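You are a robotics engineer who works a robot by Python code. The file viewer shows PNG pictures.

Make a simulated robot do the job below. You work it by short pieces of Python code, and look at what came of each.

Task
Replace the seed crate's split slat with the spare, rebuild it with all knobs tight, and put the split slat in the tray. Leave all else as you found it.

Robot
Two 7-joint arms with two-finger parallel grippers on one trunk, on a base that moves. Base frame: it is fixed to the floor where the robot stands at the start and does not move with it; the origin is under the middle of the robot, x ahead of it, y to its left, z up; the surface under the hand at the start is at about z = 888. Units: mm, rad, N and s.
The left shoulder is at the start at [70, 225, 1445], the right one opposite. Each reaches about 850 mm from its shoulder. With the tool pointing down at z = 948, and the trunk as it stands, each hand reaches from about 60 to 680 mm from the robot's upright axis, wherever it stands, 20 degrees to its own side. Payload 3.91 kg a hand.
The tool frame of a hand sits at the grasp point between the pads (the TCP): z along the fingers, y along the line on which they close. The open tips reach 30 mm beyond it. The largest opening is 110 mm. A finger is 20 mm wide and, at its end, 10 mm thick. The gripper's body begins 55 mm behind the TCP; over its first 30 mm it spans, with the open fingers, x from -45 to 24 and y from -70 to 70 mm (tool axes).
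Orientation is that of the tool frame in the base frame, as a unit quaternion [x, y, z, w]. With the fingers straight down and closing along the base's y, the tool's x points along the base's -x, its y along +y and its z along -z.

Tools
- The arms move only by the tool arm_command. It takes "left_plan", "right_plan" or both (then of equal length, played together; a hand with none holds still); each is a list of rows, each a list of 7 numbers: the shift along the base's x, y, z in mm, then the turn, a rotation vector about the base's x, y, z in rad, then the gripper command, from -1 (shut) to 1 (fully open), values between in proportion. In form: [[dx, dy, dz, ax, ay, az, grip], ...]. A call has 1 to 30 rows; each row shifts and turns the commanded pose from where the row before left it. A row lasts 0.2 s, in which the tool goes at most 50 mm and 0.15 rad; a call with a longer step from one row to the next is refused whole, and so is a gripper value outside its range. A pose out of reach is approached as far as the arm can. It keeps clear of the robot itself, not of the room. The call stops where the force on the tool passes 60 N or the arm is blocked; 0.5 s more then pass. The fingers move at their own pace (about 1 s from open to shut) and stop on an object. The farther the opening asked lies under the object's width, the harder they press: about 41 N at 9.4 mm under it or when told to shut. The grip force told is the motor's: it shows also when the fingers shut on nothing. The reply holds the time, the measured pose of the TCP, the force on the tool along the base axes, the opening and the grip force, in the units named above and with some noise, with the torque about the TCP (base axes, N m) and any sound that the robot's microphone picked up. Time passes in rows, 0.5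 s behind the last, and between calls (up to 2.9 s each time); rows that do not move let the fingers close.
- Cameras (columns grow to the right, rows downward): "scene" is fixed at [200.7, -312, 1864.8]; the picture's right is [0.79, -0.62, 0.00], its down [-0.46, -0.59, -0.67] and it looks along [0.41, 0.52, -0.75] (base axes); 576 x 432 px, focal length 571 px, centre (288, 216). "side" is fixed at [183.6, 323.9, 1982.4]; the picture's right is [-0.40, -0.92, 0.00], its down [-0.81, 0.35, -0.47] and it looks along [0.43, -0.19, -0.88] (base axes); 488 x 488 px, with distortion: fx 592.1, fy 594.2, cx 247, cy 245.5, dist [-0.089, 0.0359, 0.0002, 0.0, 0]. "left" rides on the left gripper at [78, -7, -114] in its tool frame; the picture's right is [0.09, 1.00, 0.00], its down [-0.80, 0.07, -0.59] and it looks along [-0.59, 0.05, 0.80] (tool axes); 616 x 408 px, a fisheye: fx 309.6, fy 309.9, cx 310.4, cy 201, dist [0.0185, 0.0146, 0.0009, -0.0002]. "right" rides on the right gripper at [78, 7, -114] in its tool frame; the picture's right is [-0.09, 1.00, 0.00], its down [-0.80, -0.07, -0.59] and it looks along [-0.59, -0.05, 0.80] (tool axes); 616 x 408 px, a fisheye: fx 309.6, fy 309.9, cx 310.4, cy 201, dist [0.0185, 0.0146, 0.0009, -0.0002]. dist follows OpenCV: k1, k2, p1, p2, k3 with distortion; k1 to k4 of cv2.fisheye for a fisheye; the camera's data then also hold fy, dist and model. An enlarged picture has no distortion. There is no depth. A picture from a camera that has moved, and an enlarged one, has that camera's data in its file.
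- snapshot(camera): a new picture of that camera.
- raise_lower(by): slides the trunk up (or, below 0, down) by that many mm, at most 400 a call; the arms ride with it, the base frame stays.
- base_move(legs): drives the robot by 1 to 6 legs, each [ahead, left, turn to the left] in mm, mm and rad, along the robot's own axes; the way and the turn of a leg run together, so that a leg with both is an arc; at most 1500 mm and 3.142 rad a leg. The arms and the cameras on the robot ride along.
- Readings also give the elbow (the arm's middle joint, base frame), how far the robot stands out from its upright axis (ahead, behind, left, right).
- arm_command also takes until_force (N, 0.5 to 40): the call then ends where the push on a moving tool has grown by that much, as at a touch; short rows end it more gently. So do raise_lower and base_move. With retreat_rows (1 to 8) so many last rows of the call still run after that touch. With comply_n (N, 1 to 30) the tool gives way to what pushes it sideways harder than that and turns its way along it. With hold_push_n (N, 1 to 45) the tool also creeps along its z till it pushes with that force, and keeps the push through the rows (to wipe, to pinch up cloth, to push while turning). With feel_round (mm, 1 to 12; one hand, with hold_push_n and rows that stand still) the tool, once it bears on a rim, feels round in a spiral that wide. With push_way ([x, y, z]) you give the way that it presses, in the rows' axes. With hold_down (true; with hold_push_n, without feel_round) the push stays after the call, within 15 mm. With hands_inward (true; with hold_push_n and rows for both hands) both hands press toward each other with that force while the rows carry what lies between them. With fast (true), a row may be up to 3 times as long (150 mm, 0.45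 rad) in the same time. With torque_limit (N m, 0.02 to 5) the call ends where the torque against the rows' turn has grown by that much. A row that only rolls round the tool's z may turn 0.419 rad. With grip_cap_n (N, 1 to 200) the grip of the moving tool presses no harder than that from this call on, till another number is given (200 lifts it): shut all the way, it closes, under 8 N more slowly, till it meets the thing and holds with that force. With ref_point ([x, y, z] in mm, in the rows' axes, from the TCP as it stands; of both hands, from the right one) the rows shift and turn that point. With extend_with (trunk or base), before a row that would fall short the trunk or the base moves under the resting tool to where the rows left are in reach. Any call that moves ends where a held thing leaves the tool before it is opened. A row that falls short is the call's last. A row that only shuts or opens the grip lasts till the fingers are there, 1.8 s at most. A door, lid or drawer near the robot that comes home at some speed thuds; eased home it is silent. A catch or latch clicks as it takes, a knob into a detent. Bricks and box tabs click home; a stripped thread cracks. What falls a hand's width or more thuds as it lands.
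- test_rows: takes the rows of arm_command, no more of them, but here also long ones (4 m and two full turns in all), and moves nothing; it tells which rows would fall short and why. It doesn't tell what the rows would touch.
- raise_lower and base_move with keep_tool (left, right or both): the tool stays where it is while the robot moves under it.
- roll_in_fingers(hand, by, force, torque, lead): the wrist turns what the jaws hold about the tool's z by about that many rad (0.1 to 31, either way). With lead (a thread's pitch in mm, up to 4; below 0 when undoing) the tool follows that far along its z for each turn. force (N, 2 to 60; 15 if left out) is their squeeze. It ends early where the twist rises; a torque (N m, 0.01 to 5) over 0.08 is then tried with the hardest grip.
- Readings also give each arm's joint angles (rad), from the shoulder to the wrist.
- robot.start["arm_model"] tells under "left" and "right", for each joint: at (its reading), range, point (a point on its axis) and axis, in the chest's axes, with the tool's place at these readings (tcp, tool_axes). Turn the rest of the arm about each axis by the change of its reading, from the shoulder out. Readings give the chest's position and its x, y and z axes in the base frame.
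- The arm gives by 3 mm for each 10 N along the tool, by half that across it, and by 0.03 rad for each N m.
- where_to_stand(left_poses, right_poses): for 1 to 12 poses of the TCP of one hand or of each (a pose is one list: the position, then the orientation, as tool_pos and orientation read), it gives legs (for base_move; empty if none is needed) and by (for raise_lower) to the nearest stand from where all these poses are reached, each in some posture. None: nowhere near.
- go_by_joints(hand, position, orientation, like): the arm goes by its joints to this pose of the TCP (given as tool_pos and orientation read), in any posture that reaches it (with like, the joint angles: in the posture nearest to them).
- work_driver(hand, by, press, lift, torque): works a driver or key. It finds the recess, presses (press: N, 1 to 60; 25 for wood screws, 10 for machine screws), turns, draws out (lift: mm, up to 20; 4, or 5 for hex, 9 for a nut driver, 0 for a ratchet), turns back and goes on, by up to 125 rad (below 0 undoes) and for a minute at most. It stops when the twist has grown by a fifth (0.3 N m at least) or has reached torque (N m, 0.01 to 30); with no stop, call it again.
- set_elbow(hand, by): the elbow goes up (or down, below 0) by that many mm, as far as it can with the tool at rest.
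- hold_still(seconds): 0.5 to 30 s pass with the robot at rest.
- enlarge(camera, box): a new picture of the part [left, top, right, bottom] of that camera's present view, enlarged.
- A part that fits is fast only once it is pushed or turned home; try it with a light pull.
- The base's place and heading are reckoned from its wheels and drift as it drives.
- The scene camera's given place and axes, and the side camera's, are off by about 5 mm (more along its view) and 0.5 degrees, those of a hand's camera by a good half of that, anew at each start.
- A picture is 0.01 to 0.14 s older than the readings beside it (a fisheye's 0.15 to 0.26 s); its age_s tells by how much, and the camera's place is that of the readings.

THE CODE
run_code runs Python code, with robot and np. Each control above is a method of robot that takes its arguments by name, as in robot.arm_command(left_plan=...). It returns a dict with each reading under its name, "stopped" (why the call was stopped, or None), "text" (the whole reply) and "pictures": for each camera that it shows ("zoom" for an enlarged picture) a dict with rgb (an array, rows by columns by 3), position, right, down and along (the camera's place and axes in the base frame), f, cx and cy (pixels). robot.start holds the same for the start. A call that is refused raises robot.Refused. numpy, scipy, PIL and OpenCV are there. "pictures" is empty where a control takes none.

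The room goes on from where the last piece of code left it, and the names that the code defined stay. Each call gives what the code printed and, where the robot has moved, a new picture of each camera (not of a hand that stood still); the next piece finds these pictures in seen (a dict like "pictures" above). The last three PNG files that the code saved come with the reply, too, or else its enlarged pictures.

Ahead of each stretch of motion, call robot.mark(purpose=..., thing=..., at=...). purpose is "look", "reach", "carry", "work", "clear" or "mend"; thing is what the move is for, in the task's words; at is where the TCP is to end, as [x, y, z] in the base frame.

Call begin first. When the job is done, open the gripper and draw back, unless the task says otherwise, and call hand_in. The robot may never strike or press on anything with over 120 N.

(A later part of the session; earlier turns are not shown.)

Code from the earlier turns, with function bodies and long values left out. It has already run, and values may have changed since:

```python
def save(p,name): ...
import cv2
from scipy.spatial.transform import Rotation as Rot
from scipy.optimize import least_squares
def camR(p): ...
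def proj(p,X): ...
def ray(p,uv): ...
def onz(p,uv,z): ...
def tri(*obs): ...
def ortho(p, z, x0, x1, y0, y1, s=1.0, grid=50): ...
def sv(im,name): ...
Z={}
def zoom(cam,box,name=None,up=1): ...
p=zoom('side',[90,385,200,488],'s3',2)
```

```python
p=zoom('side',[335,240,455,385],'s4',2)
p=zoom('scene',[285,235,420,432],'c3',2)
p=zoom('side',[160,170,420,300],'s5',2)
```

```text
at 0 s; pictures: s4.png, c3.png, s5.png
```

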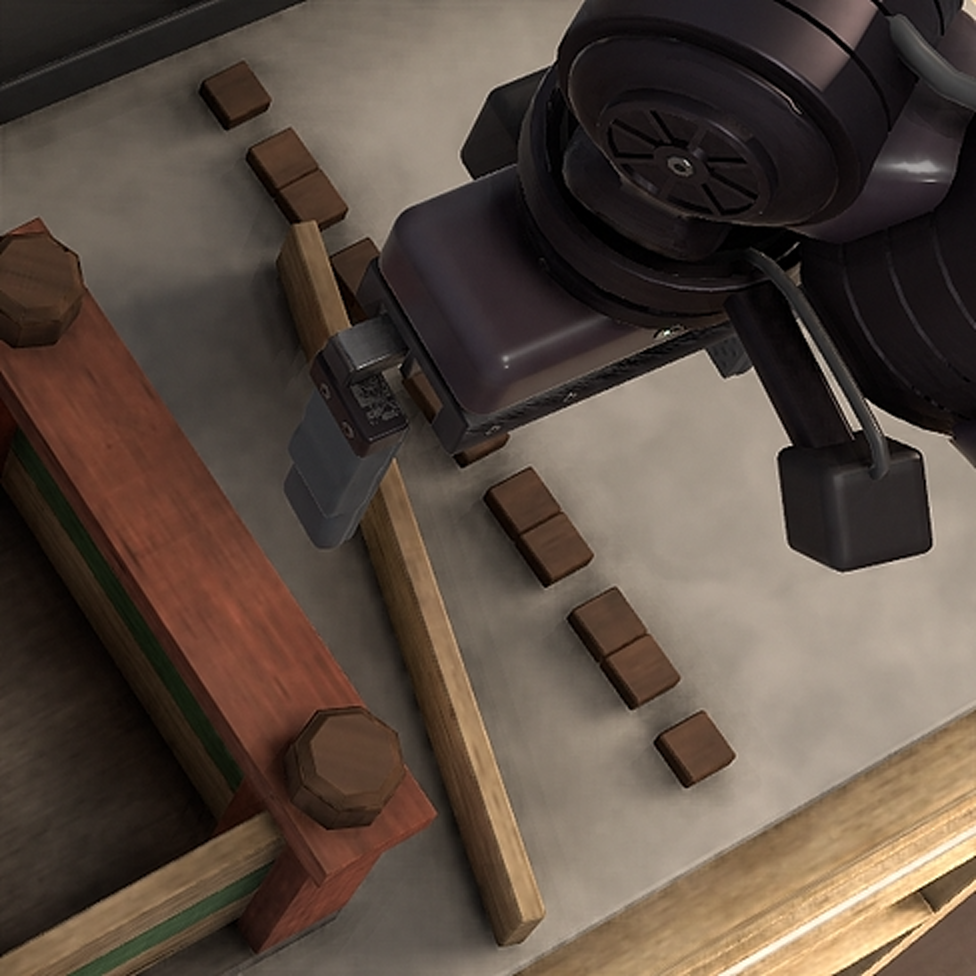

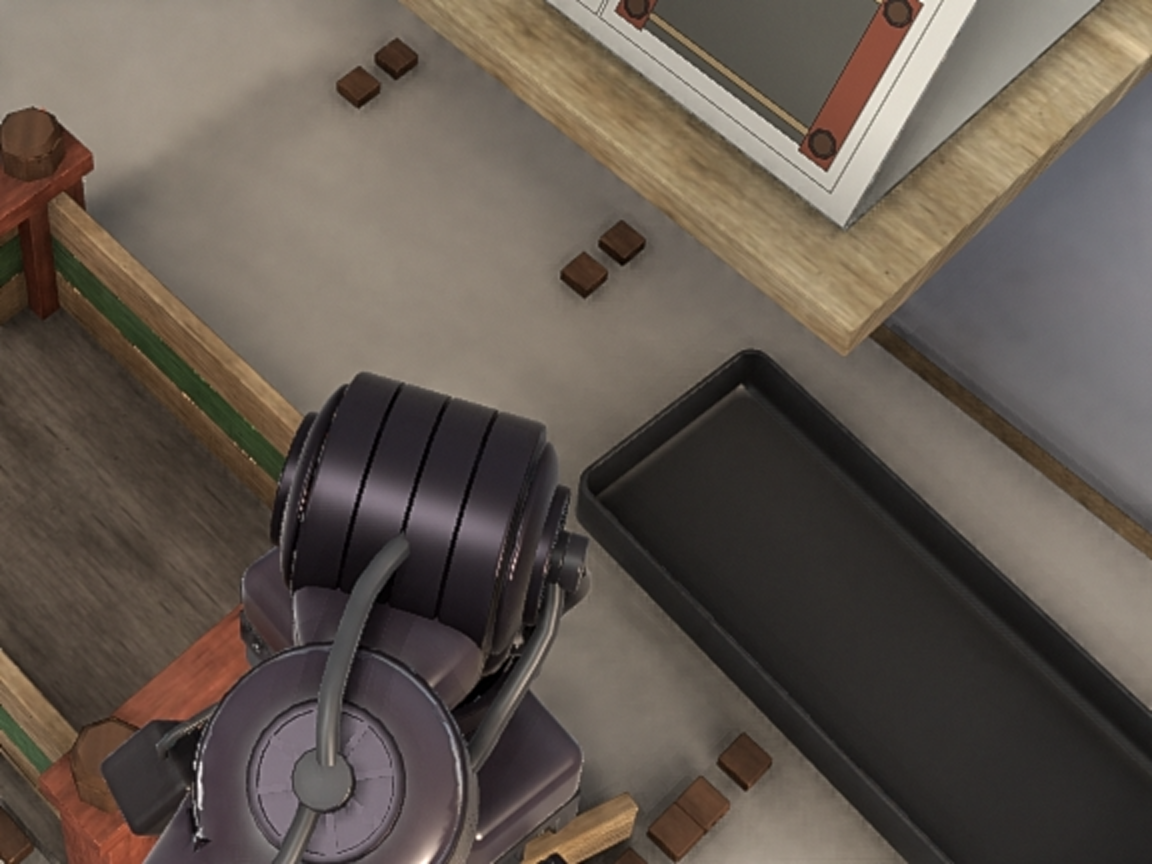

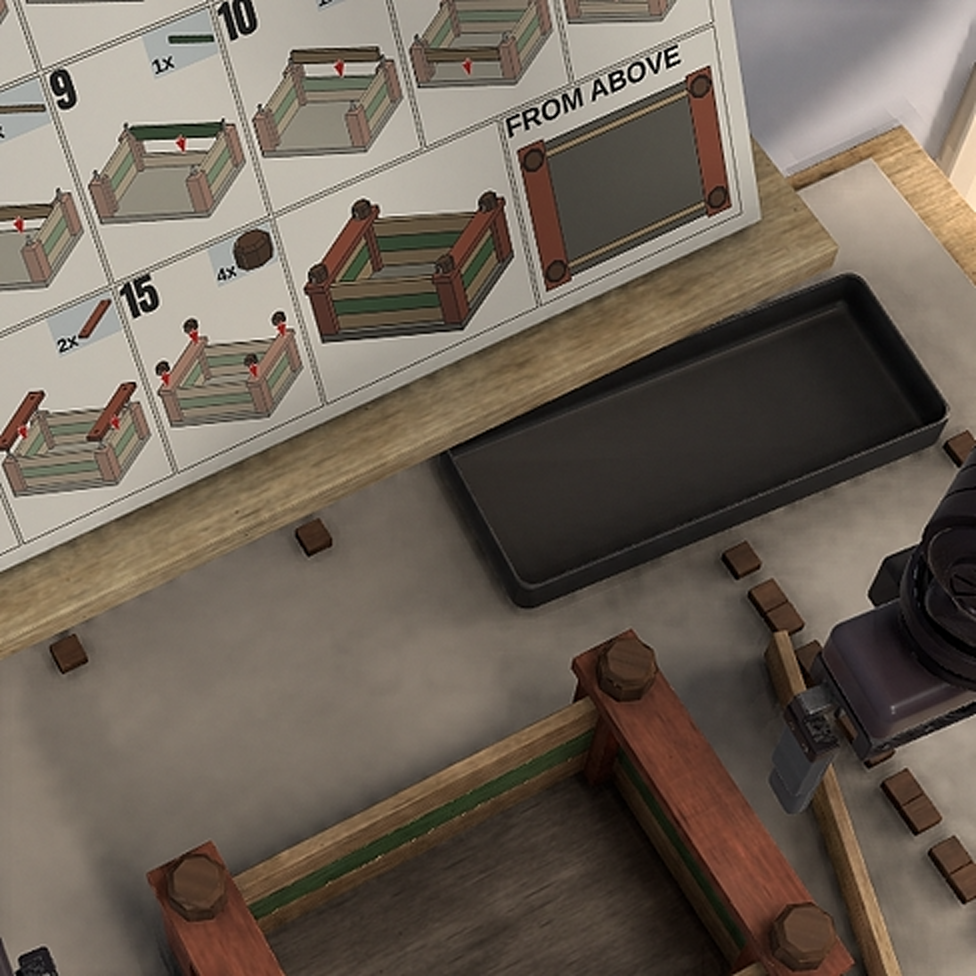

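```python
UP={'r1':1.5,'r2':1.5,'l1':1.5,'l2':1.5,'s1':2,'s2':2,'s3':2,'s4':2,'s5':2,'c1':1.6,'c2':1.6,'c3':2}
CAM={'r':'right','l':'left','s':'side','c':'scene'}
OBS={
'c2':dict(LI0=(241,589),LI1=(332,530),LI2=(442,457),LI3=(548,387),LI4=(651,320),LI5=(750,254),LI6=(829,202),LO0=(91,416),LO1=(182,360),LO2=(289,294),LO3=(394,230),LO4=(495,167)),
'l2':dict(LI2=(269,186),LI3=(261,399),LI4=(254,574),LI5=(248,722),LI6=(244,827),LO2=(703,186),LO3=(654,398),LO4=(611,574)),
'l1':dict(LI0=(891,403),LI1=(887,496),KLN=(314,382),KLF=(558,826),KRF=(100,826),RLnr=(277,311),RLnl=(393,311)),
's3':dict(LI2=(586,623),LI1=(673,820),LO1=(152,861)),
'r2':dict(RI0=(633,277),RI1=(666,387),RI2=(696,501),RI3=(722,595),RI4=(744,674),RI5=(762,740),RI6=(775,788),RO0=(236,365),RO1=(300,460),RO2=(361,562),RO3=(411,646),SPnr=(848,135),SPnl=(873,137),SPfr=(777,731),SPfl=(792,732)),
's4':dict(RI0=(697,744),RI1=(626,644),RI2=(541,522),RI5=(299,176),RI6=(238,91),SPnl=(522,924),SPnr=(545,913),SPfl=(293,225),SPfr=(316,221)),
'c3':dict(RI6=(745,757),RI5=(689,815),B1=(358,83),B2=(584,269)),
's5':dict(B1=(69,651),B2=(314,534)),
's1':dict(KLF=(292,147),KLN=(596,716),RLfl=(197,133),RLfr=(320,69),RLnr=(702,783),RLnl=(572,853)),
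's2':dict(KRF=(322,143),KRN=(668,664),RRfl=(217,136),RRfr=(330,78),RRnr=(765,728),RRnl=(640,797)),
'c1':dict(KLF=(688,128),KLN=(177,484),RLnl=(80,527),RLnr=(165,618),RLfr=(797,165),RLfl=(712,88)),
'r1':dict(KRN=(315,603),KLF=(765,864),RRnr=(238,541),RRnl=(360,517)),
}
def unup(uv,u): return ((uv[0]+0.5)/u-0.5,(uv[1]+0.5)/u-0.5)
CORR={c:np.zeros(6) for c in ['scene','side','left','right']}
def corr(p,cam,c=None):
    c=CORR[cam] if c is None else c
    R=camR(p);q=dict(p)
    q['position']=np.array(p['position'])+R.T@c[:3]
    R2=Rot.from_rotvec(c[3:]).as_matrix()@R
    q['right'],q['down'],q['along']=R2
    return q
names={}
for im,d in OBS.items():
    for n,uv in d.items(): names.setdefault(n,[]).append((im,unup(uv,UP[im])))
multi=[n for n,v in names.items() if len({i[0] for i,_ in v})>1]
X0=np.array([tri(*[(Z[i],uv) for i,uv in names[n]])[0] for n in multi])
cams=['scene','side','left','right']
def res(v):
    C={c:v[6*i:6*i+6] for i,c in enumerate(cams)};X=v[24:-1].reshape(-1,3);zb=v[-1];r=[]
    P={i:corr(Z[i],CAM[i[0]],C[CAM[i[0]]]) for i in OBS}
    for n,x in zip(multi,X):
        for i,uv in names[n]: r+=list((proj(P[i],x)[0]-uv)/1.0)
        if n[:2] in('LI','LO','RI','RO','B1','B2'): r.append((x[2]-zb)/0.2)
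    for c in cams:
        s=(5,5,8,.009,.009,.009) if c in('scene','side') else (2.5,2.5,3,.005,.005,.005)
        r+=list(C[c]/np.array(s))
    return np.array(r)
sol=least_squares(res,np.r_[np.zeros(24),X0.ravel(),896],x_scale='jac',loss='soft_l1')
for i,c in enumerate(cams): CORR[c]=sol.x[6*i:6*i+6];print(c,CORR[c].round(4))
PT=dict(zip(multi,sol.x[24:-1].reshape(-1,3)));print('zb',sol.x[-1])
for n in multi: print(n,PT[n].round(1),[(i,(proj(corr(Z[i],CAM[i[0]]),PT[n])[0]-uv).round(1).tolist()) for i,uv in names[n]])
```

```text
scene [ 1.0810e+00  6.3600e-02 -6.2987e+00  1.8000e-03 -2.4000e-03  5.0000e-03]
side [4.7612e+00 7.5880e-01 6.5550e+00 5.3000e-03 1.5000e-03 2.8000e-03]
left [0.6851 0.6105 0.5991 0.0016 0.0095 0.0042]
right [ 0.4958 -0.25   -0.5475 -0.004  -0.004  -0.008 ]
zb 908.0599330283728
LI0 [318.7 395.7 908.1] [('c2', [-0.4, 0.2]), ('l1', [-0.1, 0.4])]
LI1 [352.1 398.2 908.1] [('c2', [-0.1, 0.2]), ('l1', [-0.5, -0.6]), ('s3', [-0.5, -0.3])]
LI2 [393.8 401.8 908.1] [('c2', [-0.2, 0.5]), ('l2', [-0.2, -0.3]), ('s3', [-0.8, -0.6])]
LI3 [435.5 405.7 908.1] [('c2', [0.0, -0.0]), ('l2', [0.0, -0.0])]
LI4 [477.  409.2 908. ] [('c2', [-0.3, -0.3]), ('l2', [-0.2, 0.0])]
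LI5 [518.5 412.9 908.1] [('c2', [-0.0, -0.2]), ('l2', [-0.1, -0.0])]
LI6 [552.5 416.  908.1] [('c2', [0.0, -0.4]), ('l2', [-0.2, -0.2])]
LO1 [384.2 493.8 908.1] [('c2', [64.2, -39.5]), ('s3', [0.6, 1.8])]
LO2 [385.8 493.7 908.1] [('c2', [-0.0, 0.4]), ('l2', [0.1, 0.1])]
LO3 [427.2 497.3 908.1] [('c2', [-0.5, 0.0]), ('l2', [-0.2, 0.2])]
LO4 [468.7 500.6 908.1] [('c2', [0.0, 0.5]), ('l2', [0.2, 0.2])]
KLN [ 354.6  230.7 1030.1] [('l1', [0.0, 0.5]), ('s1', [2.1, 1.5]), ('c1', [0.1, -0.7])]
KLF [ 503.6  244.3 1027.3] [('l1', [0.0, 1.4]), ('s1', [-0.1, 0.4]), ('c1', [-0.2, 0.6]), ('r1', [-0.1, 0.8])]
KRF [ 521.4   19.3 1032.7] [('l1', [0.1, 1.4]), ('s2', [0.4, 0.5])]
RLnr [ 337.9  213.  1011.8] [('l1', [0.4, -0.5]), ('s1', [0.1, -4.2]), ('c1', [-0.4, 0.1])]
RLnl [ 334.6  246.2 1011.1] [('l1', [0.4, -1.5]), ('s1', [-0.6, -1.3]), ('c1', [0.4, 0.2])]
RI0 [ 364.3 -126.9  908.1] [('r2', [0.6, 0.5]), ('s4', [1.2, 0.4])]
RI1 [ 398.  -123.3  908.1] [('r2', [-0.1, 0.1]), ('s4', [-0.0, 0.1])]
RI2 [ 439.7 -120.   908.1] [('r2', [0.0, -0.4]), ('s4', [-0.1, -0.4])]
RI5 [ 564.1 -109.2  908.1] [('r2', [-0.1, 0.2]), ('s4', [0.2, 0.7]), ('c3', [0.4, -0.5])]
RI6 [ 597.3 -106.1  908.1] [('r2', [0.1, -0.1]), ('s4', [-0.0, -0.1]), ('c3', [-0.1, 0.1])]
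SPnr [336.8 -55.1 929.8] [('r2', [-0.0, -0.0]), ('s4', [-0.0, -0.0])]
SPnl [337.5 -48.1 927.8] [('r2', [-0.5, -0.6]), ('s4', [-1.2, -0.7])]
SPfr [541.9 -98.1 930.2] [('r2', [0.2, -0.2]), ('s4', [0.1, -0.2])]
SPfl [543.5 -91.3 929.9] [('r2', [0.1, -0.1]), ('s4', [0.1, -0.1])]
B1 [689.6 250.2 908.1] [('c3', [0.2, 0.1]), ('s5', [-0.1, 0.2])]
B2 [703.1 103.  908.1] [('c3', [0.1, 0.3]), ('s5', [-0.4, 0.1])]
RLfl [ 521.7  262.4 1010.4] [('s1', [-0.0, -0.1]), ('c1', [-0.1, 0.0])]
RLfr [ 524.7  229.5 1010.8] [('s1', [0.1, 0.2]), ('c1', [0.1, -0.1])]
KRN [ 376.3    4.2 1027.2] [('s2', [0.3, 0.6]), ('r1', [0.1, 0.7])]
RRnr [ 358.3  -15.5 1007.2] [('s2', [0.2, 0.2]), ('r1', [0.1, 0.3])]
RRnl [ 355.3   20.1 1011.1] [('s2', [-0.5, -0.8]), ('r1', [-0.3, -0.9])]
at 0 s; pictures: none, as the robot has not moved
```

```python
OBS['s3']={'LI2':(586,623),'LI1':(673,820),'LO2':(152,861)}
OBS['s1']['RLnr']=(702,772)
def BA(OBS,extra=None,verbose=True):
    names={}
    for im,d in OBS.items():
        for n,uv in d.items(): names.setdefault(n,[]).append((im,unup(uv,UP[im])))
    multi=[n for n,v in names.items() if len({i for i,_ in v})>1]
    X0=np.array([tri(*[(corr(Z[i],CAM[i[0]]),uv) for i,uv in names[n]])[0] for n in multi])
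    groups={'blk':lambda n:n[:2] in('LI','LO','RI','RO','B1','B2'),'knob':lambda n:n[0]=='K','rail':lambda n:n[:2] in('RL','RR'),'sp':lambda n:n[:2]=='SP'}
    def res(v):
        C={c:v[6*i:6*i+6] for i,c in enumerate(cams)};X=v[24:-4].reshape(-1,3);r=[]
        P={i:corr(Z[i],CAM[i[0]],C[CAM[i[0]]]) for i in OBS}
        for n,x in zip(multi,X):
            for i,uv in names[n]: r+=list((proj(P[i],x)[0]-uv)/0.7)
            for k,g in enumerate(groups.values()):
                if g(n): r.append((x[2]-v[-4+k])/0.2)
        for c in cams:
            s=(4,4,8,.007,.007,.007) if c in('scene','side') else (2,2,3,.004,.004,.004)
            r+=list(C[c]/np.array(s))
        return np.array(r)
    sol=least_squares(res,np.r_[np.concatenate([CORR[c] for c in cams]),X0.ravel(),905,1028,1010,930],x_scale='jac',loss='soft_l1')
    for i,c in enumerate(cams): CORR[c]=sol.x[6*i:6*i+6];print(c,CORR[c].round(4))
    PT=dict(zip(multi,sol.x[24:-4].reshape(-1,3)));print('levels',sol.x[-4:])
    if verbose:
        for n in multi: print(n,PT[n].round(1),[(i,(proj(corr(Z[i],CAM[i[0]]),PT[n])[0]-uv).round(1).tolist()) for i,uv in names[n]])
    return PT
np.set_printoptions(suppress=True)
PT=BA(OBS)
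def C(i): return corr(Z[i],CAM[i[0]])
def T(*o): return tri(*[(C(i),unup(uv,UP[i])) for i,uv in o])
print('shelf corner',T(('c3',(851,332)),('s5',(838,247))))
print('tray near-left',T(('c3',(583,480)),('s5',(520,590))))
# fingertip check
for im,h in (('c2','left'),('s2','right'),('l2','left'),('r2','right')):
    P=np.array(robot.start[h+'_tool_pos']);R=Rot.from_quat(robot.start[h+'_orientation'])
    pts=[P+R.apply([x,s*y,30]) for s in(-1,1) for y in (55,65) for x in(-10,10)]
    print(im,((proj(C(im),pts)+0.5)*UP[im]-0.5).round(0).tolist())
```

```text
scene [ 4.9311  2.2374 -9.2144 -0.0016  0.0004  0.005 ]
side [ 5.5774  1.5382  1.9896  0.0034  0.0033 -0.    ]
left [0.2968 0.7692 1.082  0.004  0.0009 0.0005]
right [ 1.4826 -0.3239 -1.3892 -0.0022 -0.0016 -0.0104]
levels [ 907.14771752 1027.90317325 1009.76885969  929.5722361 ]
LI0 [319.3 397.9 907.1] [('c2', [-0.2, -0.0]), ('l1', [-0.2, 0.1])]
LI1 [353.  400.6 907.1] [('c2', [0.2, -0.3]), ('l1', [-0.4, -0.4]), ('s3', [-0.1, 0.1])]
LI2 [394.8 404.2 907.2] [('c2', [0.1, 0.2]), ('l2', [-0.2, 0.0]), ('s3', [-0.3, 0.1])]
LI3 [436.6 408.2 907.1] [('c2', [0.0, -0.1]), ('l2', [-0.0, -0.0])]
LI4 [478.2 411.9 907.1] [('c2', [-0.3, -0.3]), ('l2', [-0.3, 0.1])]
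LI5 [519.9 415.7 907.1] [('c2', [-0.1, -0.2]), ('l2', [-0.1, -0.0])]
LI6 [554.1 418.8 907.1] [('c2', [-0.0, -0.4]), ('l2', [-0.2, -0.2])]
LO2 [386.4 496.8 907.2] [('c2', [0.0, 0.5]), ('l2', [0.3, 0.0]), ('s3', [0.1, -0.3])]
LO3 [428.1 500.5 907.1] [('c2', [-0.4, 0.0]), ('l2', [-0.1, 0.1])]
LO4 [469.9 503.8 907.2] [('c2', [0.2, 0.4]), ('l2', [0.2, 0.1])]
KLN [ 355.6  232.  1028.1] [('l1', [0.6, 0.2]), ('s1', [2.1, 0.9]), ('c1', [0.1, 0.1])]
KLF [ 504.7  245.4 1027.6] [('l1', [-1.8, 2.7]), ('s1', [0.3, 0.1]), ('c1', [-1.2, -0.4]), ('r1', [-0.1, 0.8])]
KRF [ 523.9   18.1 1027.9] [('l1', [0.3, 1.3]), ('s2', [0.5, 0.5])]
RLnr [ 339.1  214.2 1009.8] [('l1', [0.3, -0.3]), ('s1', [-0.1, -0.0]), ('c1', [0.3, 0.2])]
RLnl [ 335.5  247.7 1009.7] [('l1', [0.1, -2.4]), ('s1', [-0.6, -2.0]), ('c1', [0.2, -0.0])]
RI0 [ 364.2 -126.5  907.2] [('r2', [0.4, 0.8]), ('s4', [1.4, 0.8])]
RI1 [ 398.1 -122.9  907.2] [('r2', [-0.1, 0.3]), ('s4', [-0.0, 0.3])]
RI2 [ 440.2 -119.7  907.1] [('r2', [-0.0, -0.3]), ('s4', [-0.1, -0.3])]
RI5 [ 565.5 -109.4  907.1] [('r2', [-0.2, 0.3]), ('s4', [0.0, 0.3]), ('c3', [0.0, -0.2])]
RI6 [ 598.9 -106.4  907.2] [('r2', [0.0, -0.2]), ('s4', [-0.2, -0.5]), ('c3', [-0.3, 0.5])]
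SPnr [336.7 -54.1 929.6] [('r2', [-0.1, 0.0]), ('s4', [-0.2, 0.1])]
SPnl [337.6 -47.2 929.6] [('r2', [-0.2, -0.7]), ('s4', [-0.6, -1.8])]
SPfr [542.8 -98.1 929.6] [('r2', [0.1, -0.3]), ('s4', [0.0, -0.3])]
SPfl [544.3 -91.2 929.6] [('r2', [0.1, -0.1]), ('s4', [0.1, -0.1])]
B1 [692.1 251.7 907.2] [('c3', [0.5, 0.2]), ('s5', [-0.3, 0.5])]
B2 [705.4 103.8 907.2] [('c3', [0.3, 0.4]), ('s5', [-0.6, 0.3])]
RLfl [ 523.2  263.8 1009.8] [('s1', [0.1, -0.1]), ('c1', [-0.1, -0.0])]
RLfr [ 526.4  230.8 1009.8] [('s1', [-0.1, 0.2]), ('c1', [0.2, 0.1])]
KRN [ 376.2    5.1 1027.9] [('s2', [0.4, 0.4]), ('r1', [0.2, 0.5])]
RRnr [ 358.2  -14.5 1009.7] [('s2', [0.7, -1.0]), ('r1', [1.8, -0.2])]
RRnl [ 355.5   21.4 1009.9] [('s2', [-2.2, 0.0]), ('r1', [-1.7, -0.5])]
shelf corner (array([ 597.9,  -96. , 1206.1]), [0.2, 0.2])
tray near-left (array([623.6,  18.5, 923.4]), [0.9, 0.9])
c2 [[684.0, 203.0], [626.0, 235.0], [702.0, 223.0], [643.0, 256.0], [502.0, -11.0], [445.0, 18.0], [486.0, -29.0], [429.0, -1.0]]
s2 [[1041.0, 184.0], [1085.0, 255.0], [1076.0, 169.0], [1121.0, 239.0], [638.0, 354.0], [680.0, 427.0], [601.0, 370.0], [642.0, 443.0]]
l2 [[-211.0, 790.0], [-228.0, 661.0], [-281.0, 784.0], [-304.0, 655.0], [526.0, 847.0], [565.0, 728.0], [591.0, 852.0], [635.0, 734.0]]
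r2 [[583.0, 679.0], [559.0, 610.0], [546.0, 682.0], [519.0, 613.0], [1012.0, 643.0], [1020.0, 569.0], [1052.0, 640.0], [1064.0, 565.0]]
at 0 s; pictures: none, as the robot has not moved
```

```python
p=zoom('scene',[185,115,275,195],'c4',1.6);UP['c4']=1.6
p=zoom('side',[85,250,165,330],'s6',2);UP['s6']=2
p=zoom('scene',[385,265,475,335],'c5',1.6);UP['c5']=1.6
```

```text
at 0 s; pictures: c4.png, s6.png, c5.png
```

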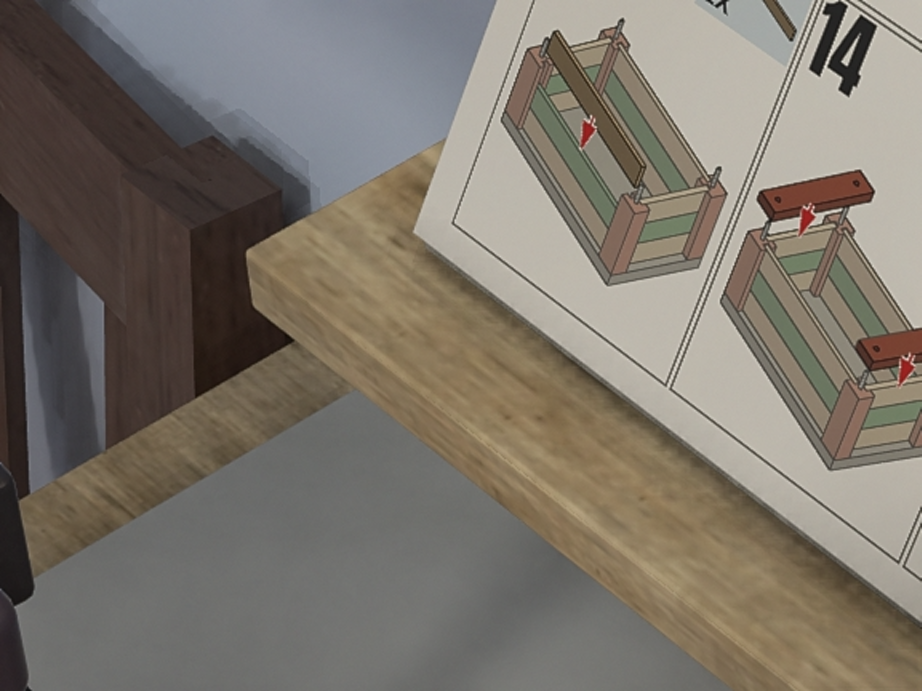

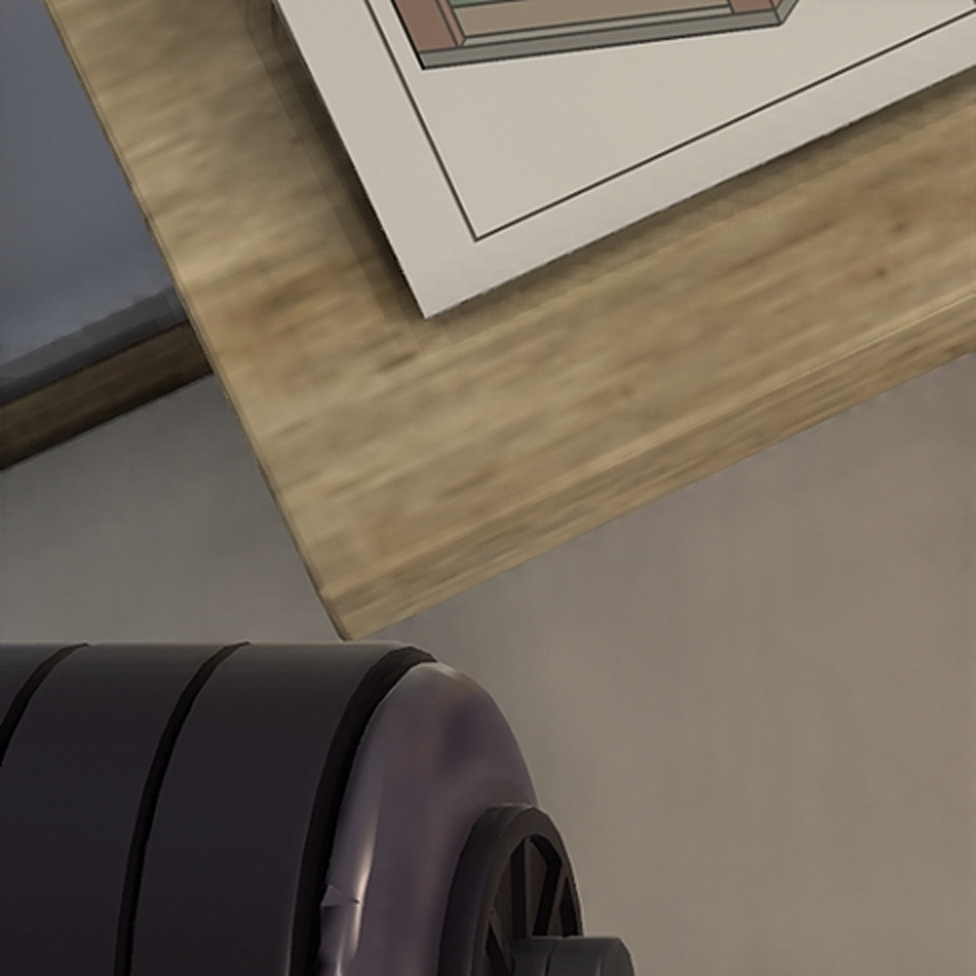

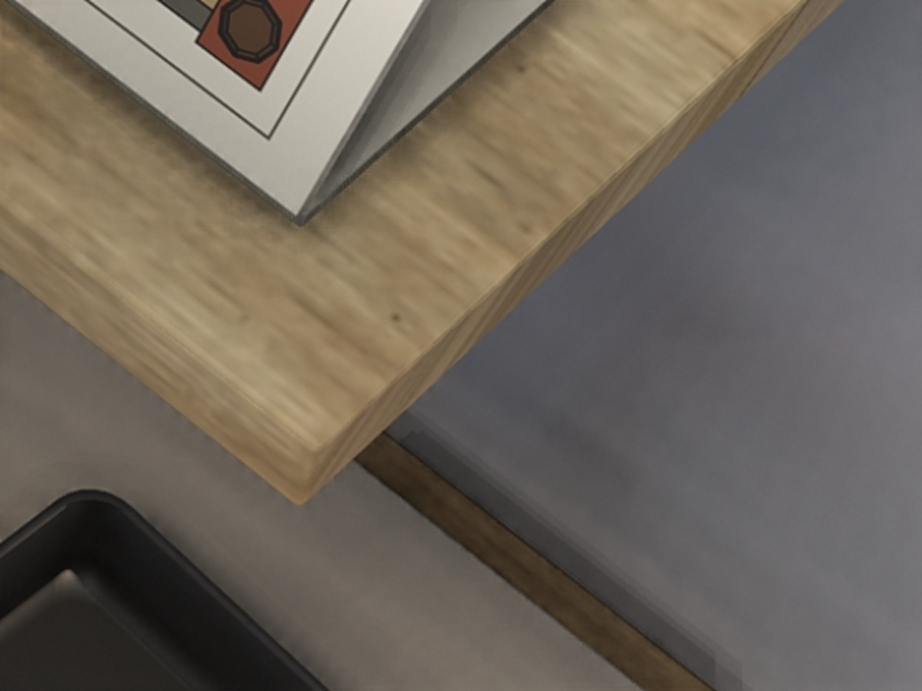

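```python
p=zoom('left',[150,90,470,250],'l3',2);UP['l3']=2
p=zoom('right',[150,90,470,250],'r3',2);UP['r3']=2
p=zoom('side',[340,130,420,210],'s7',2);UP['s7']=2
```

```text
at 0 s; pictures: l3.png, r3.png, s7.png
```

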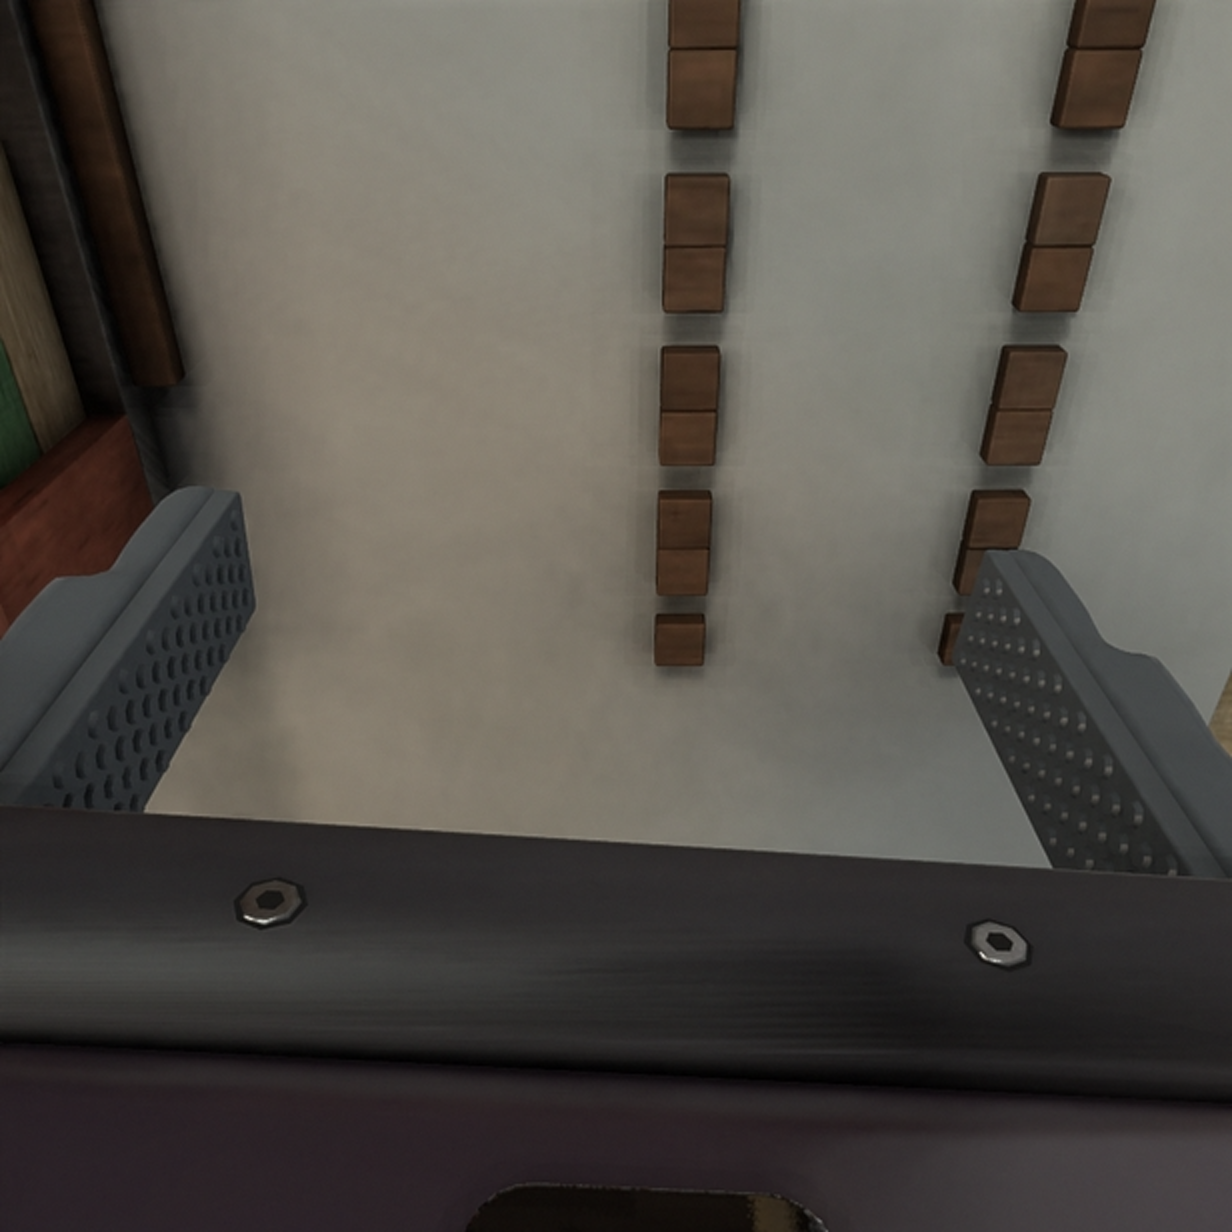

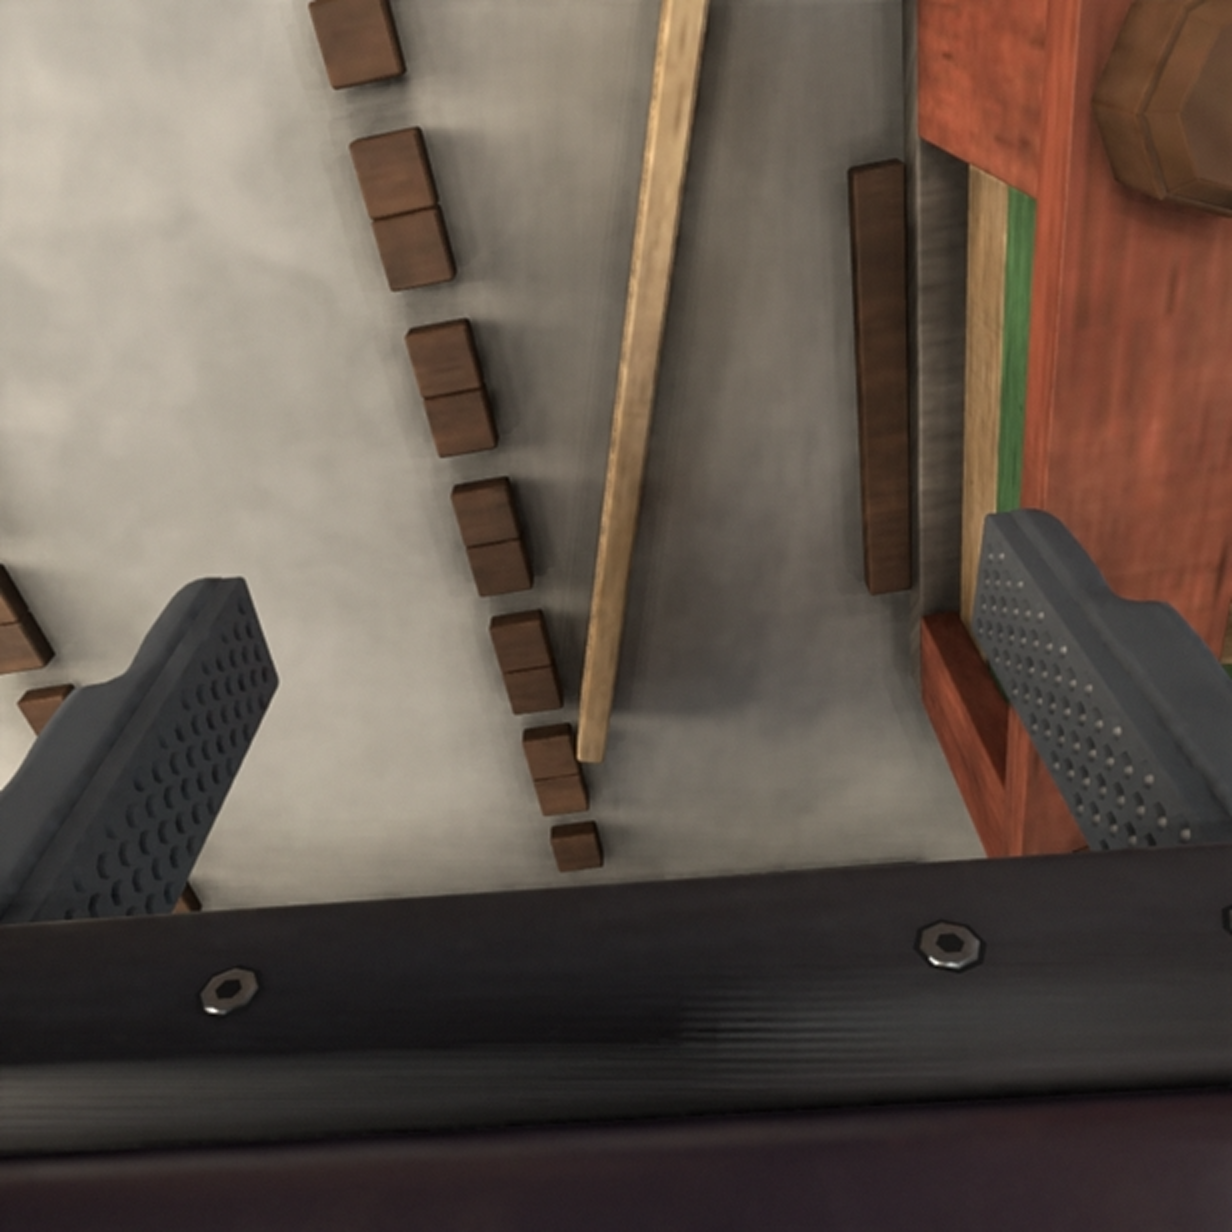

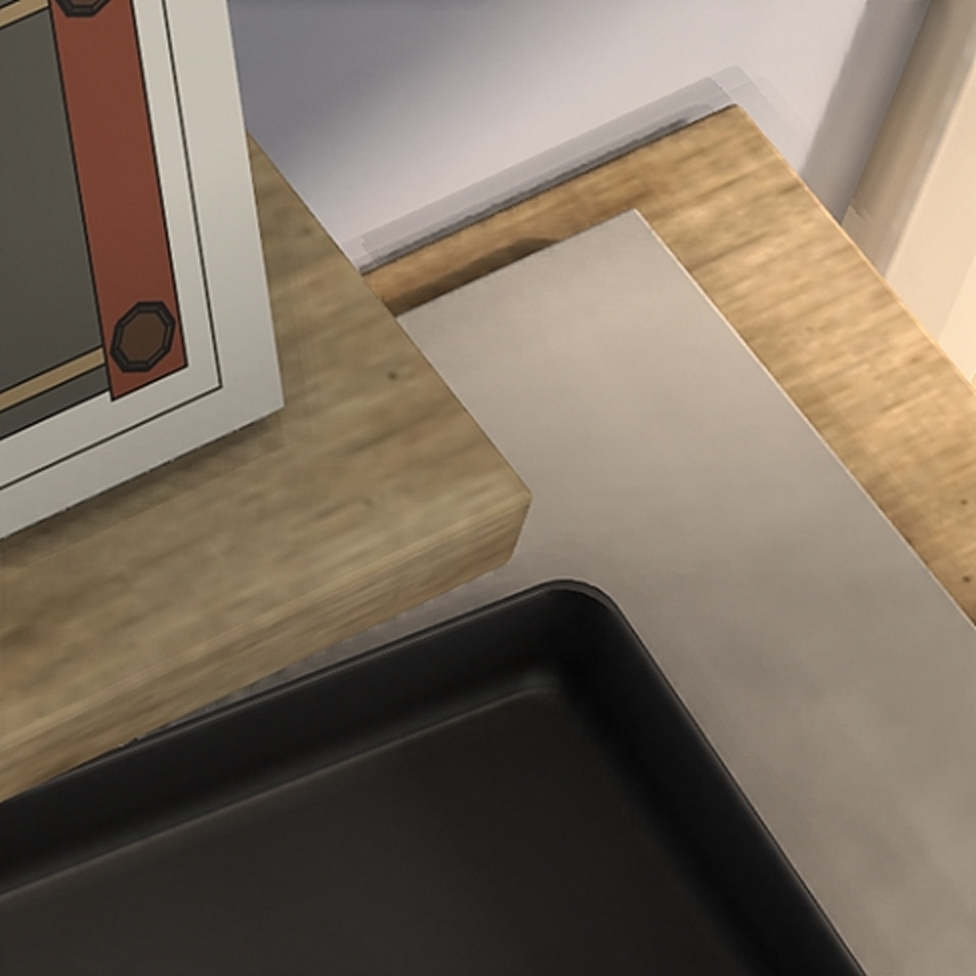

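```python
OBS['c4']=dict(SH1=(453,223),SH2=(415,233));OBS['s6']=dict(SH1=(477,240),SH2=(426,318))
OBS['c5']=dict(SH3=(269,138),SH4=(260,90),SH5=(396,317));OBS['s7']=dict(SH3=(221,387),SH4=(187,366),SH5=(392,375))
FING={'l3':dict(tips={(1,-1):(239,492),(-1,-1):(256,608),(1,1):(986,551),(-1,1):(954,663)},scr={-1:(270,902),1:(999,943)}),
      'r3':dict(tips={(1,-1):(243,578),(-1,-1):(279,682),(1,1):(986,515),(-1,1):(974,632)},scr={-1:(229,990),1:(950,944)})}
TOOL={'l3':(np.array(robot.start['left_tool_pos']),Rot.from_quat(robot.start['left_orientation'])),'r3':(np.array(robot.start['right_tool_pos']),Rot.from_quat(robot.start['right_orientation']))}
for i in ('l3','r3'):
    P,R=TOOL[i];print(i,R.inv().apply(Z[i]['position']-P),R.inv().apply(camR(Z[i])).round(4))
GEO=np.array([10,55,30,24,30,-60.])
def BA(OBS,verbose=True,free=()):
    global GEO
    names={}
    for im,d in OBS.items():
        for n,uv in d.items(): names.setdefault(n,[]).append((im,unup(uv,UP[im])))
    multi=[n for n,v in names.items() if len({tuple(np.round(Z[i]['position'],-1)) for i,_ in v})>1]
    X0=np.array([tri(*[(corr(Z[i],CAM[i[0]]),uv) for i,uv in names[n]])[0] for n in multi])
    groups={'blk':lambda n:n[:2] in('LI','LO','RI','RO','B1','B2'),'knob':lambda n:n[0]=='K','rail':lambda n:n[:2] in('RL','RR'),'sp':lambda n:n[:2]=='SP'}
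    def res(v,show=False):
        Cc={c:v[6*i:6*i+6] for i,c in enumerate(cams)};g=v[24:30];X=v[30:-4].reshape(-1,3);r=[]
        P={i:corr(Z[i],CAM[i[0]],Cc[CAM[i[0]]]) for i in list(OBS)+list(FING)}
        for n,x in zip(multi,X):
            for i,uv in names[n]: r+=list((proj(P[i],x)[0]-uv)/0.7)
            for k,gg in enumerate(groups.values()):
                if gg(n): r.append((x[2]-v[-4+k])/0.2)
        for i,d in FING.items():
            Pt,R=TOOL[i];rr=[]
            for (a,b),uv in d['tips'].items(): rr+=list((proj(P[i],Pt+R.apply([a*g[0],b*g[1],g[2]]))[0]-unup(uv,UP[i]))/1.0)
            for b,uv in d['scr'].items(): rr+=list((proj(P[i],Pt+R.apply([g[3],b*g[4],g[5]]))[0]-unup(uv,UP[i]))/1.5)
            if show: print(i,np.round(rr,1))
            r+=rr
        r+=list((g-[10,55,30,24,30,-60])/np.array([.7,.3,.5,2,20,20]))
        for c in cams:
            s=(4,4,8,.007,.007,.007) if c in('scene','side') else (2,2,3,.004,.004,.004)
            r+=list(Cc[c]/np.array(s))
        return np.array(r)
    sol=least_squares(res,np.r_[np.concatenate([CORR[c] for c in cams]),GEO,X0.ravel(),905,1028,1010,930],x_scale='jac',loss='soft_l1')
    res(sol.x,True)
    for i,c in enumerate(cams): CORR[c]=sol.x[6*i:6*i+6];print(c,CORR[c].round(4))
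    GEO=sol.x[24:30]
    PT=dict(zip(multi,sol.x[30:-4].reshape(-1,3)));print('levels',sol.x[-4:],GEO)
    if verbose:
        for n in multi: print(n,PT[n].round(1),[(i,(proj(corr(Z[i],CAM[i[0]]),PT[n])[0]-uv).round(1).tolist()) for i,uv in names[n]])
    return PT
PT=BA(OBS)
print('shelf L top',T(('c4',(248,252)),('s6',(324,600))),'bot',T(('c4',(252,305)),('s6',(345,641))))
print('shelf R top',T(('c5',(318,452)),('s7',(531,495))),'bot',T(('c5',(302,505)),('s7',(512,560))))
```

```text
l3 [  77.92744437   -5.8        -113.64437256] [[ 0.0897  0.996   0.0008]
 [-0.8004  0.0725 -0.595 ]
 [-0.5927  0.0527  0.8037]]
r3 [  76.2    8.  -112.6] [[-0.0867  0.9962  0.0027]
 [-0.8018 -0.0683 -0.5937]
 [-0.5912 -0.0536  0.8047]]
l3 [ 0.2 -0.2 -0.2  0.4  1.   0.6 -1.  -0.9  0.  -0.3 -0.2  0.8]
r3 [ 0.1  0.5  0.5  1.9  0.5 -0.8 -0.6 -1.7 -0.3  0.2 -0.2 -0.5]
scene [  6.8525   7.4852 -11.1643  -0.0045   0.0001   0.002 ]
side [ 5.9946  0.4226  0.5089  0.0037  0.0024 -0.002 ]
left [-0.5107  1.004   2.8953  0.0026  0.0012 -0.0025]
right [-0.6535 -2.3469  0.4878 -0.0001 -0.0003 -0.0098]
levels [ 904.75673842 1025.18657623 1007.23076874  926.42627534] [  9.66131493  55.10482072  29.89718645  23.32312104  24.84101948
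 -62.56064278]
LI0 [320.  397.7 904.8] [('c2', [-0.3, -0.0]), ('l1', [-0.3, 0.2])]
LI1 [353.7 400.3 904.7] [('c2', [-0.0, -0.1]), ('l1', [-0.5, -0.5]), ('s3', [-0.2, -0.1])]
LI2 [395.7 403.9 904.8] [('c2', [-0.1, 0.2]), ('l2', [-0.3, -0.1]), ('s3', [-0.7, -0.1])]
LI3 [437.7 407.8 904.7] [('c2', [-0.0, -0.1]), ('l2', [-0.0, -0.0])]
LI4 [479.5 411.4 904.7] [('c2', [-0.4, -0.3]), ('l2', [-0.3, 0.1])]
LI5 [521.3 415.1 904.7] [('c2', [-0.1, -0.1]), ('l2', [-0.1, 0.0])]
LI6 [555.6 418.2 904.7] [('c2', [-0.0, -0.3]), ('l2', [-0.1, -0.1])]
LO2 [387.6 496.8 904.8] [('c2', [-0.1, 0.8]), ('l2', [0.1, -0.2]), ('s3', [-0.3, -0.6])]
LO3 [429.5 500.6 904.8] [('c2', [-0.4, 0.2]), ('l2', [-0.1, 0.2])]
LO4 [471.4 503.8 904.8] [('c2', [0.2, 0.6]), ('l2', [0.3, 0.1])]
KLN [ 356.   230.8 1025.6] [('l1', [1.0, 0.1]), ('s1', [2.4, 0.8]), ('c1', [0.2, 0.2])]
KLF [ 505.8  244.1 1024.9] [('l1', [-1.5, 2.3]), ('s1', [0.4, 0.2]), ('c1', [-0.9, -0.5]), ('r1', [-0.1, 2.4])]
KRF [ 524.7   15.7 1025.2] [('l1', [0.2, 1.3]), ('s2', [0.4, 0.4])]
RLnr [ 339.4  213.  1007.3] [('l1', [0.5, -0.5]), ('s1', [0.1, -0.2]), ('c1', [0.3, 0.1])]
RLnl [ 335.9  246.6 1007.2] [('l1', [0.2, -2.4]), ('s1', [-0.4, -2.3]), ('c1', [0.2, -0.0])]
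RI0 [ 363.9 -128.9  904.8] [('r2', [0.5, 0.5]), ('s4', [1.3, 0.4])]
RI1 [ 397.9 -125.4  904.8] [('r2', [-0.1, 0.1]), ('s4', [-0.0, 0.2])]
RI2 [ 440.  -122.3  904.8] [('r2', [0.0, -0.3]), ('s4', [-0.1, -0.3])]
RI5 [ 565.5 -112.   904.7] [('r2', [-0.2, 0.3]), ('s4', [0.1, 0.8]), ('c3', [0.3, -0.4])]
RI6 [ 599.  -109.   904.8] [('r2', [-0.0, -0.1]), ('s4', [-0.1, -0.0]), ('c3', [0.0, 0.2])]
SPnr [336.5 -56.5 926.4] [('r2', [-0.1, -0.0]), ('s4', [-0.1, -0.0])]
SPnl [337.4 -49.6 926.4] [('r2', [-0.1, -0.6]), ('s4', [-0.5, -1.9])]
SPfr [ 543.3 -100.9  926.4] [('r2', [-0.1, -0.3]), ('s4', [-0.1, -0.1])]
SPfl [544.8 -94.  926.4] [('r2', [-0.1, -0.0]), ('s4', [-0.1, 0.0])]
B1 [693.5 250.1 904.8] [('c3', [0.6, 0.1]), ('s5', [-0.2, 0.6])]
B2 [706.4 101.5 904.8] [('c3', [0.4, 0.3]), ('s5', [-0.5, 0.5])]
RLfl [ 524.4  262.5 1007.2] [('s1', [0.2, 0.0]), ('c1', [-0.0, -0.2])]
RLfr [ 527.4  229.3 1007.2] [('s1', [0.1, 0.4]), ('c1', [0.3, -0.1])]
KRN [ 376.1    2.8 1025.2] [('s2', [0.6, 0.6]), ('r1', [0.3, 1.3])]
RRnr [ 357.9  -16.6 1007.1] [('s2', [0.8, -0.7]), ('r1', [2.4, -0.1])]
RRnl [ 355.2   19.1 1007.3] [('s2', [-1.3, 0.1]), ('r1', [-1.3, -0.3])]
SH1 [ 589.8  336.6 1217.4] [('c4', [0.2, -0.2]), ('s6', [0.1, 0.2])]
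SH2 [ 585.9  345.6 1210.7] [('c4', [0.2, -0.1]), ('s6', [0.0, 0.2])]
SH3 [ 623.5  -63.9 1216.3] [('c5', [-0.2, 0.2]), ('s7', [-0.1, -0.3])]
SH4 [ 625.6  -59.2 1220.9] [('c5', [-0.1, 0.1]), ('s7', [-0.1, -0.2])]
SH5 [ 622.7  -91.7 1204.7] [('c5', [-0.0, 0.0]), ('s7', [-0.0, -0.0])]
shelf L top (array([ 559.2,  368. , 1204.4]), [0.2, 0.2]) bot (array([ 559.1,  368.2, 1190.5]), [0.4, 0.4])
shelf R top (array([ 598.9,  -99.9, 1203. ]), [0.1, 0.1]) bot (array([ 598.5,  -99.8, 1189.1]), [0.4, 0.4])
at 0 s; pictures: none, as the robot has not moved
```

```python
AM=robot.start['arm_model']
def fk(h,q,chest_p,chest_ax):
    m=AM[h];pts=np.array(m['point'],float);ax=np.array(m['axis'],float);ax/=np.linalg.norm(ax,axis=1)[:,None]
    R=np.eye(3);t=np.zeros(3);P=[];A=[];RS=[]
    for i in range(7):
        p=R@pts[i]+t;a=R@ax[i];P.append(p);A.append(a)
        Ri=Rot.from_rotvec(a*(q[i]-m['at'][i])).as_matrix()
        R=Ri@R;t=Ri@(t-p)+p;RS.append(R)
    tcp=R@np.array(m['tcp'])+t;TA=R@np.array(m['tool_axes']).T
    Cx=np.array(chest_ax).T
    return (np.array(P)@Cx.T+chest_p),(np.array(A)@Cx.T),Cx@tcp+chest_p,Cx@TA
st=robot.start
def circ(c,a,r,n=48):
    a=a/np.linalg.norm(a);e=np.cross(a,[0.3,0.5,0.81]);e/=np.linalg.norm(e);f=np.cross(a,e)
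    return np.array([c+r*(np.cos(t)*e+np.sin(t)*f) for t in np.linspace(0,2*np.pi,n+1)])
def draw(p,lines,up,name,cam=None):
    im=np.ascontiguousarray(cv2.resize(p['rgb'],None,fx=up,fy=up,interpolation=cv2.INTER_CUBIC))
    q=corr(p,cam) if cam else p
    for L in lines:
        col=(0,255,255)
        if isinstance(L,tuple): L,col=L
        uv=(proj(q,L)+0.5)*up-0.5
        if len(uv)==1: cv2.circle(im,tuple(np.round(uv[0]*16).astype(int).tolist()),32,col,-1,cv2.LINE_AA,4)
        else: cv2.polylines(im,[np.round(uv*16).astype(np.int32)],False,col,1,cv2.LINE_AA,4)
    sv(im,name);return im
LL={}
for h in ('left','right'):
    P,A,tcp,TA=fk(h,st[h+'_joint angles'],np.array(st['chest position']),st['chest axes'])
    print(h,P.round(0),A.round(2),tcp.round(1))
    off=np.array(st[h+'_tool_pos'])-tcp;P=P+off;tcp=tcp+off
    L=[(circ(P[5]+A[5]*s,A[5],40),(0,255,255)) for s in(-45,45)]+[(circ(P[6],A[6],45),(255,255,0))]
    L+=[(np.array([P[5]-A[5]*70,P[5]+A[5]*70]),(255,0,0))]
    L+=[(np.array([tcp+TA@np.array([x,y,-120]) for x,y in((-45,-70),(-45,70),(24,70),(24,-70),(-45,-70))]),(0,255,0))]
    L+=[(np.array([tcp+TA@np.array([78,-7 if h=='left' else 7,z]) for z in(-114,-150)]),(255,0,255))]
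    LL[h]=L
draw(zoom('scene',[70,50,230,250]),LL['left'],2,'a.png','scene')
draw(zoom('side',[355,200,488,335]),LL['right'],2,'b.png','side')
draw(zoom('scene',[220,305,390,432]),LL['right'],1.6,'c.png','scene');
```

```text
left [[  71.  154. 1445.]
 [  71.  224. 1445.]
 [ 104.  308. 1439.]
 [ 199.  495. 1421.]
 [ 456.  393. 1347.]
 [ 453.  388. 1273.]
 [ 454.  388. 1218.]] [[-0.   -1.   -0.  ]
 [ 0.16 -0.    0.99]
 [-0.37 -0.93  0.06]
 [-0.26  0.04 -0.96]
 [-0.42 -0.91  0.08]
 [-0.91  0.42 -0.  ]
 [-0.   -0.    1.  ]] [ 454.   388.1 1082.7]
right [[  71. -156. 1445.]
 [  70. -226. 1445.]
 [  75. -213. 1356.]
 [ 105. -180. 1149.]
 [ 374. -120. 1225.]
 [ 433.  -82. 1251.]
 [ 433.  -82. 1196.]] [[-0.   -1.   -0.  ]
 [-1.    0.   -0.05]
 [ 0.05  0.14 -0.99]
 [ 0.25 -0.96 -0.12]
 [ 0.29  0.19 -0.94]
 [ 0.55 -0.84  0.  ]
 [ 0.    0.   -1.  ]] [ 433.5  -81.5 1060.9]
at 0 s; pictures: a.png, b.png, c.png
```

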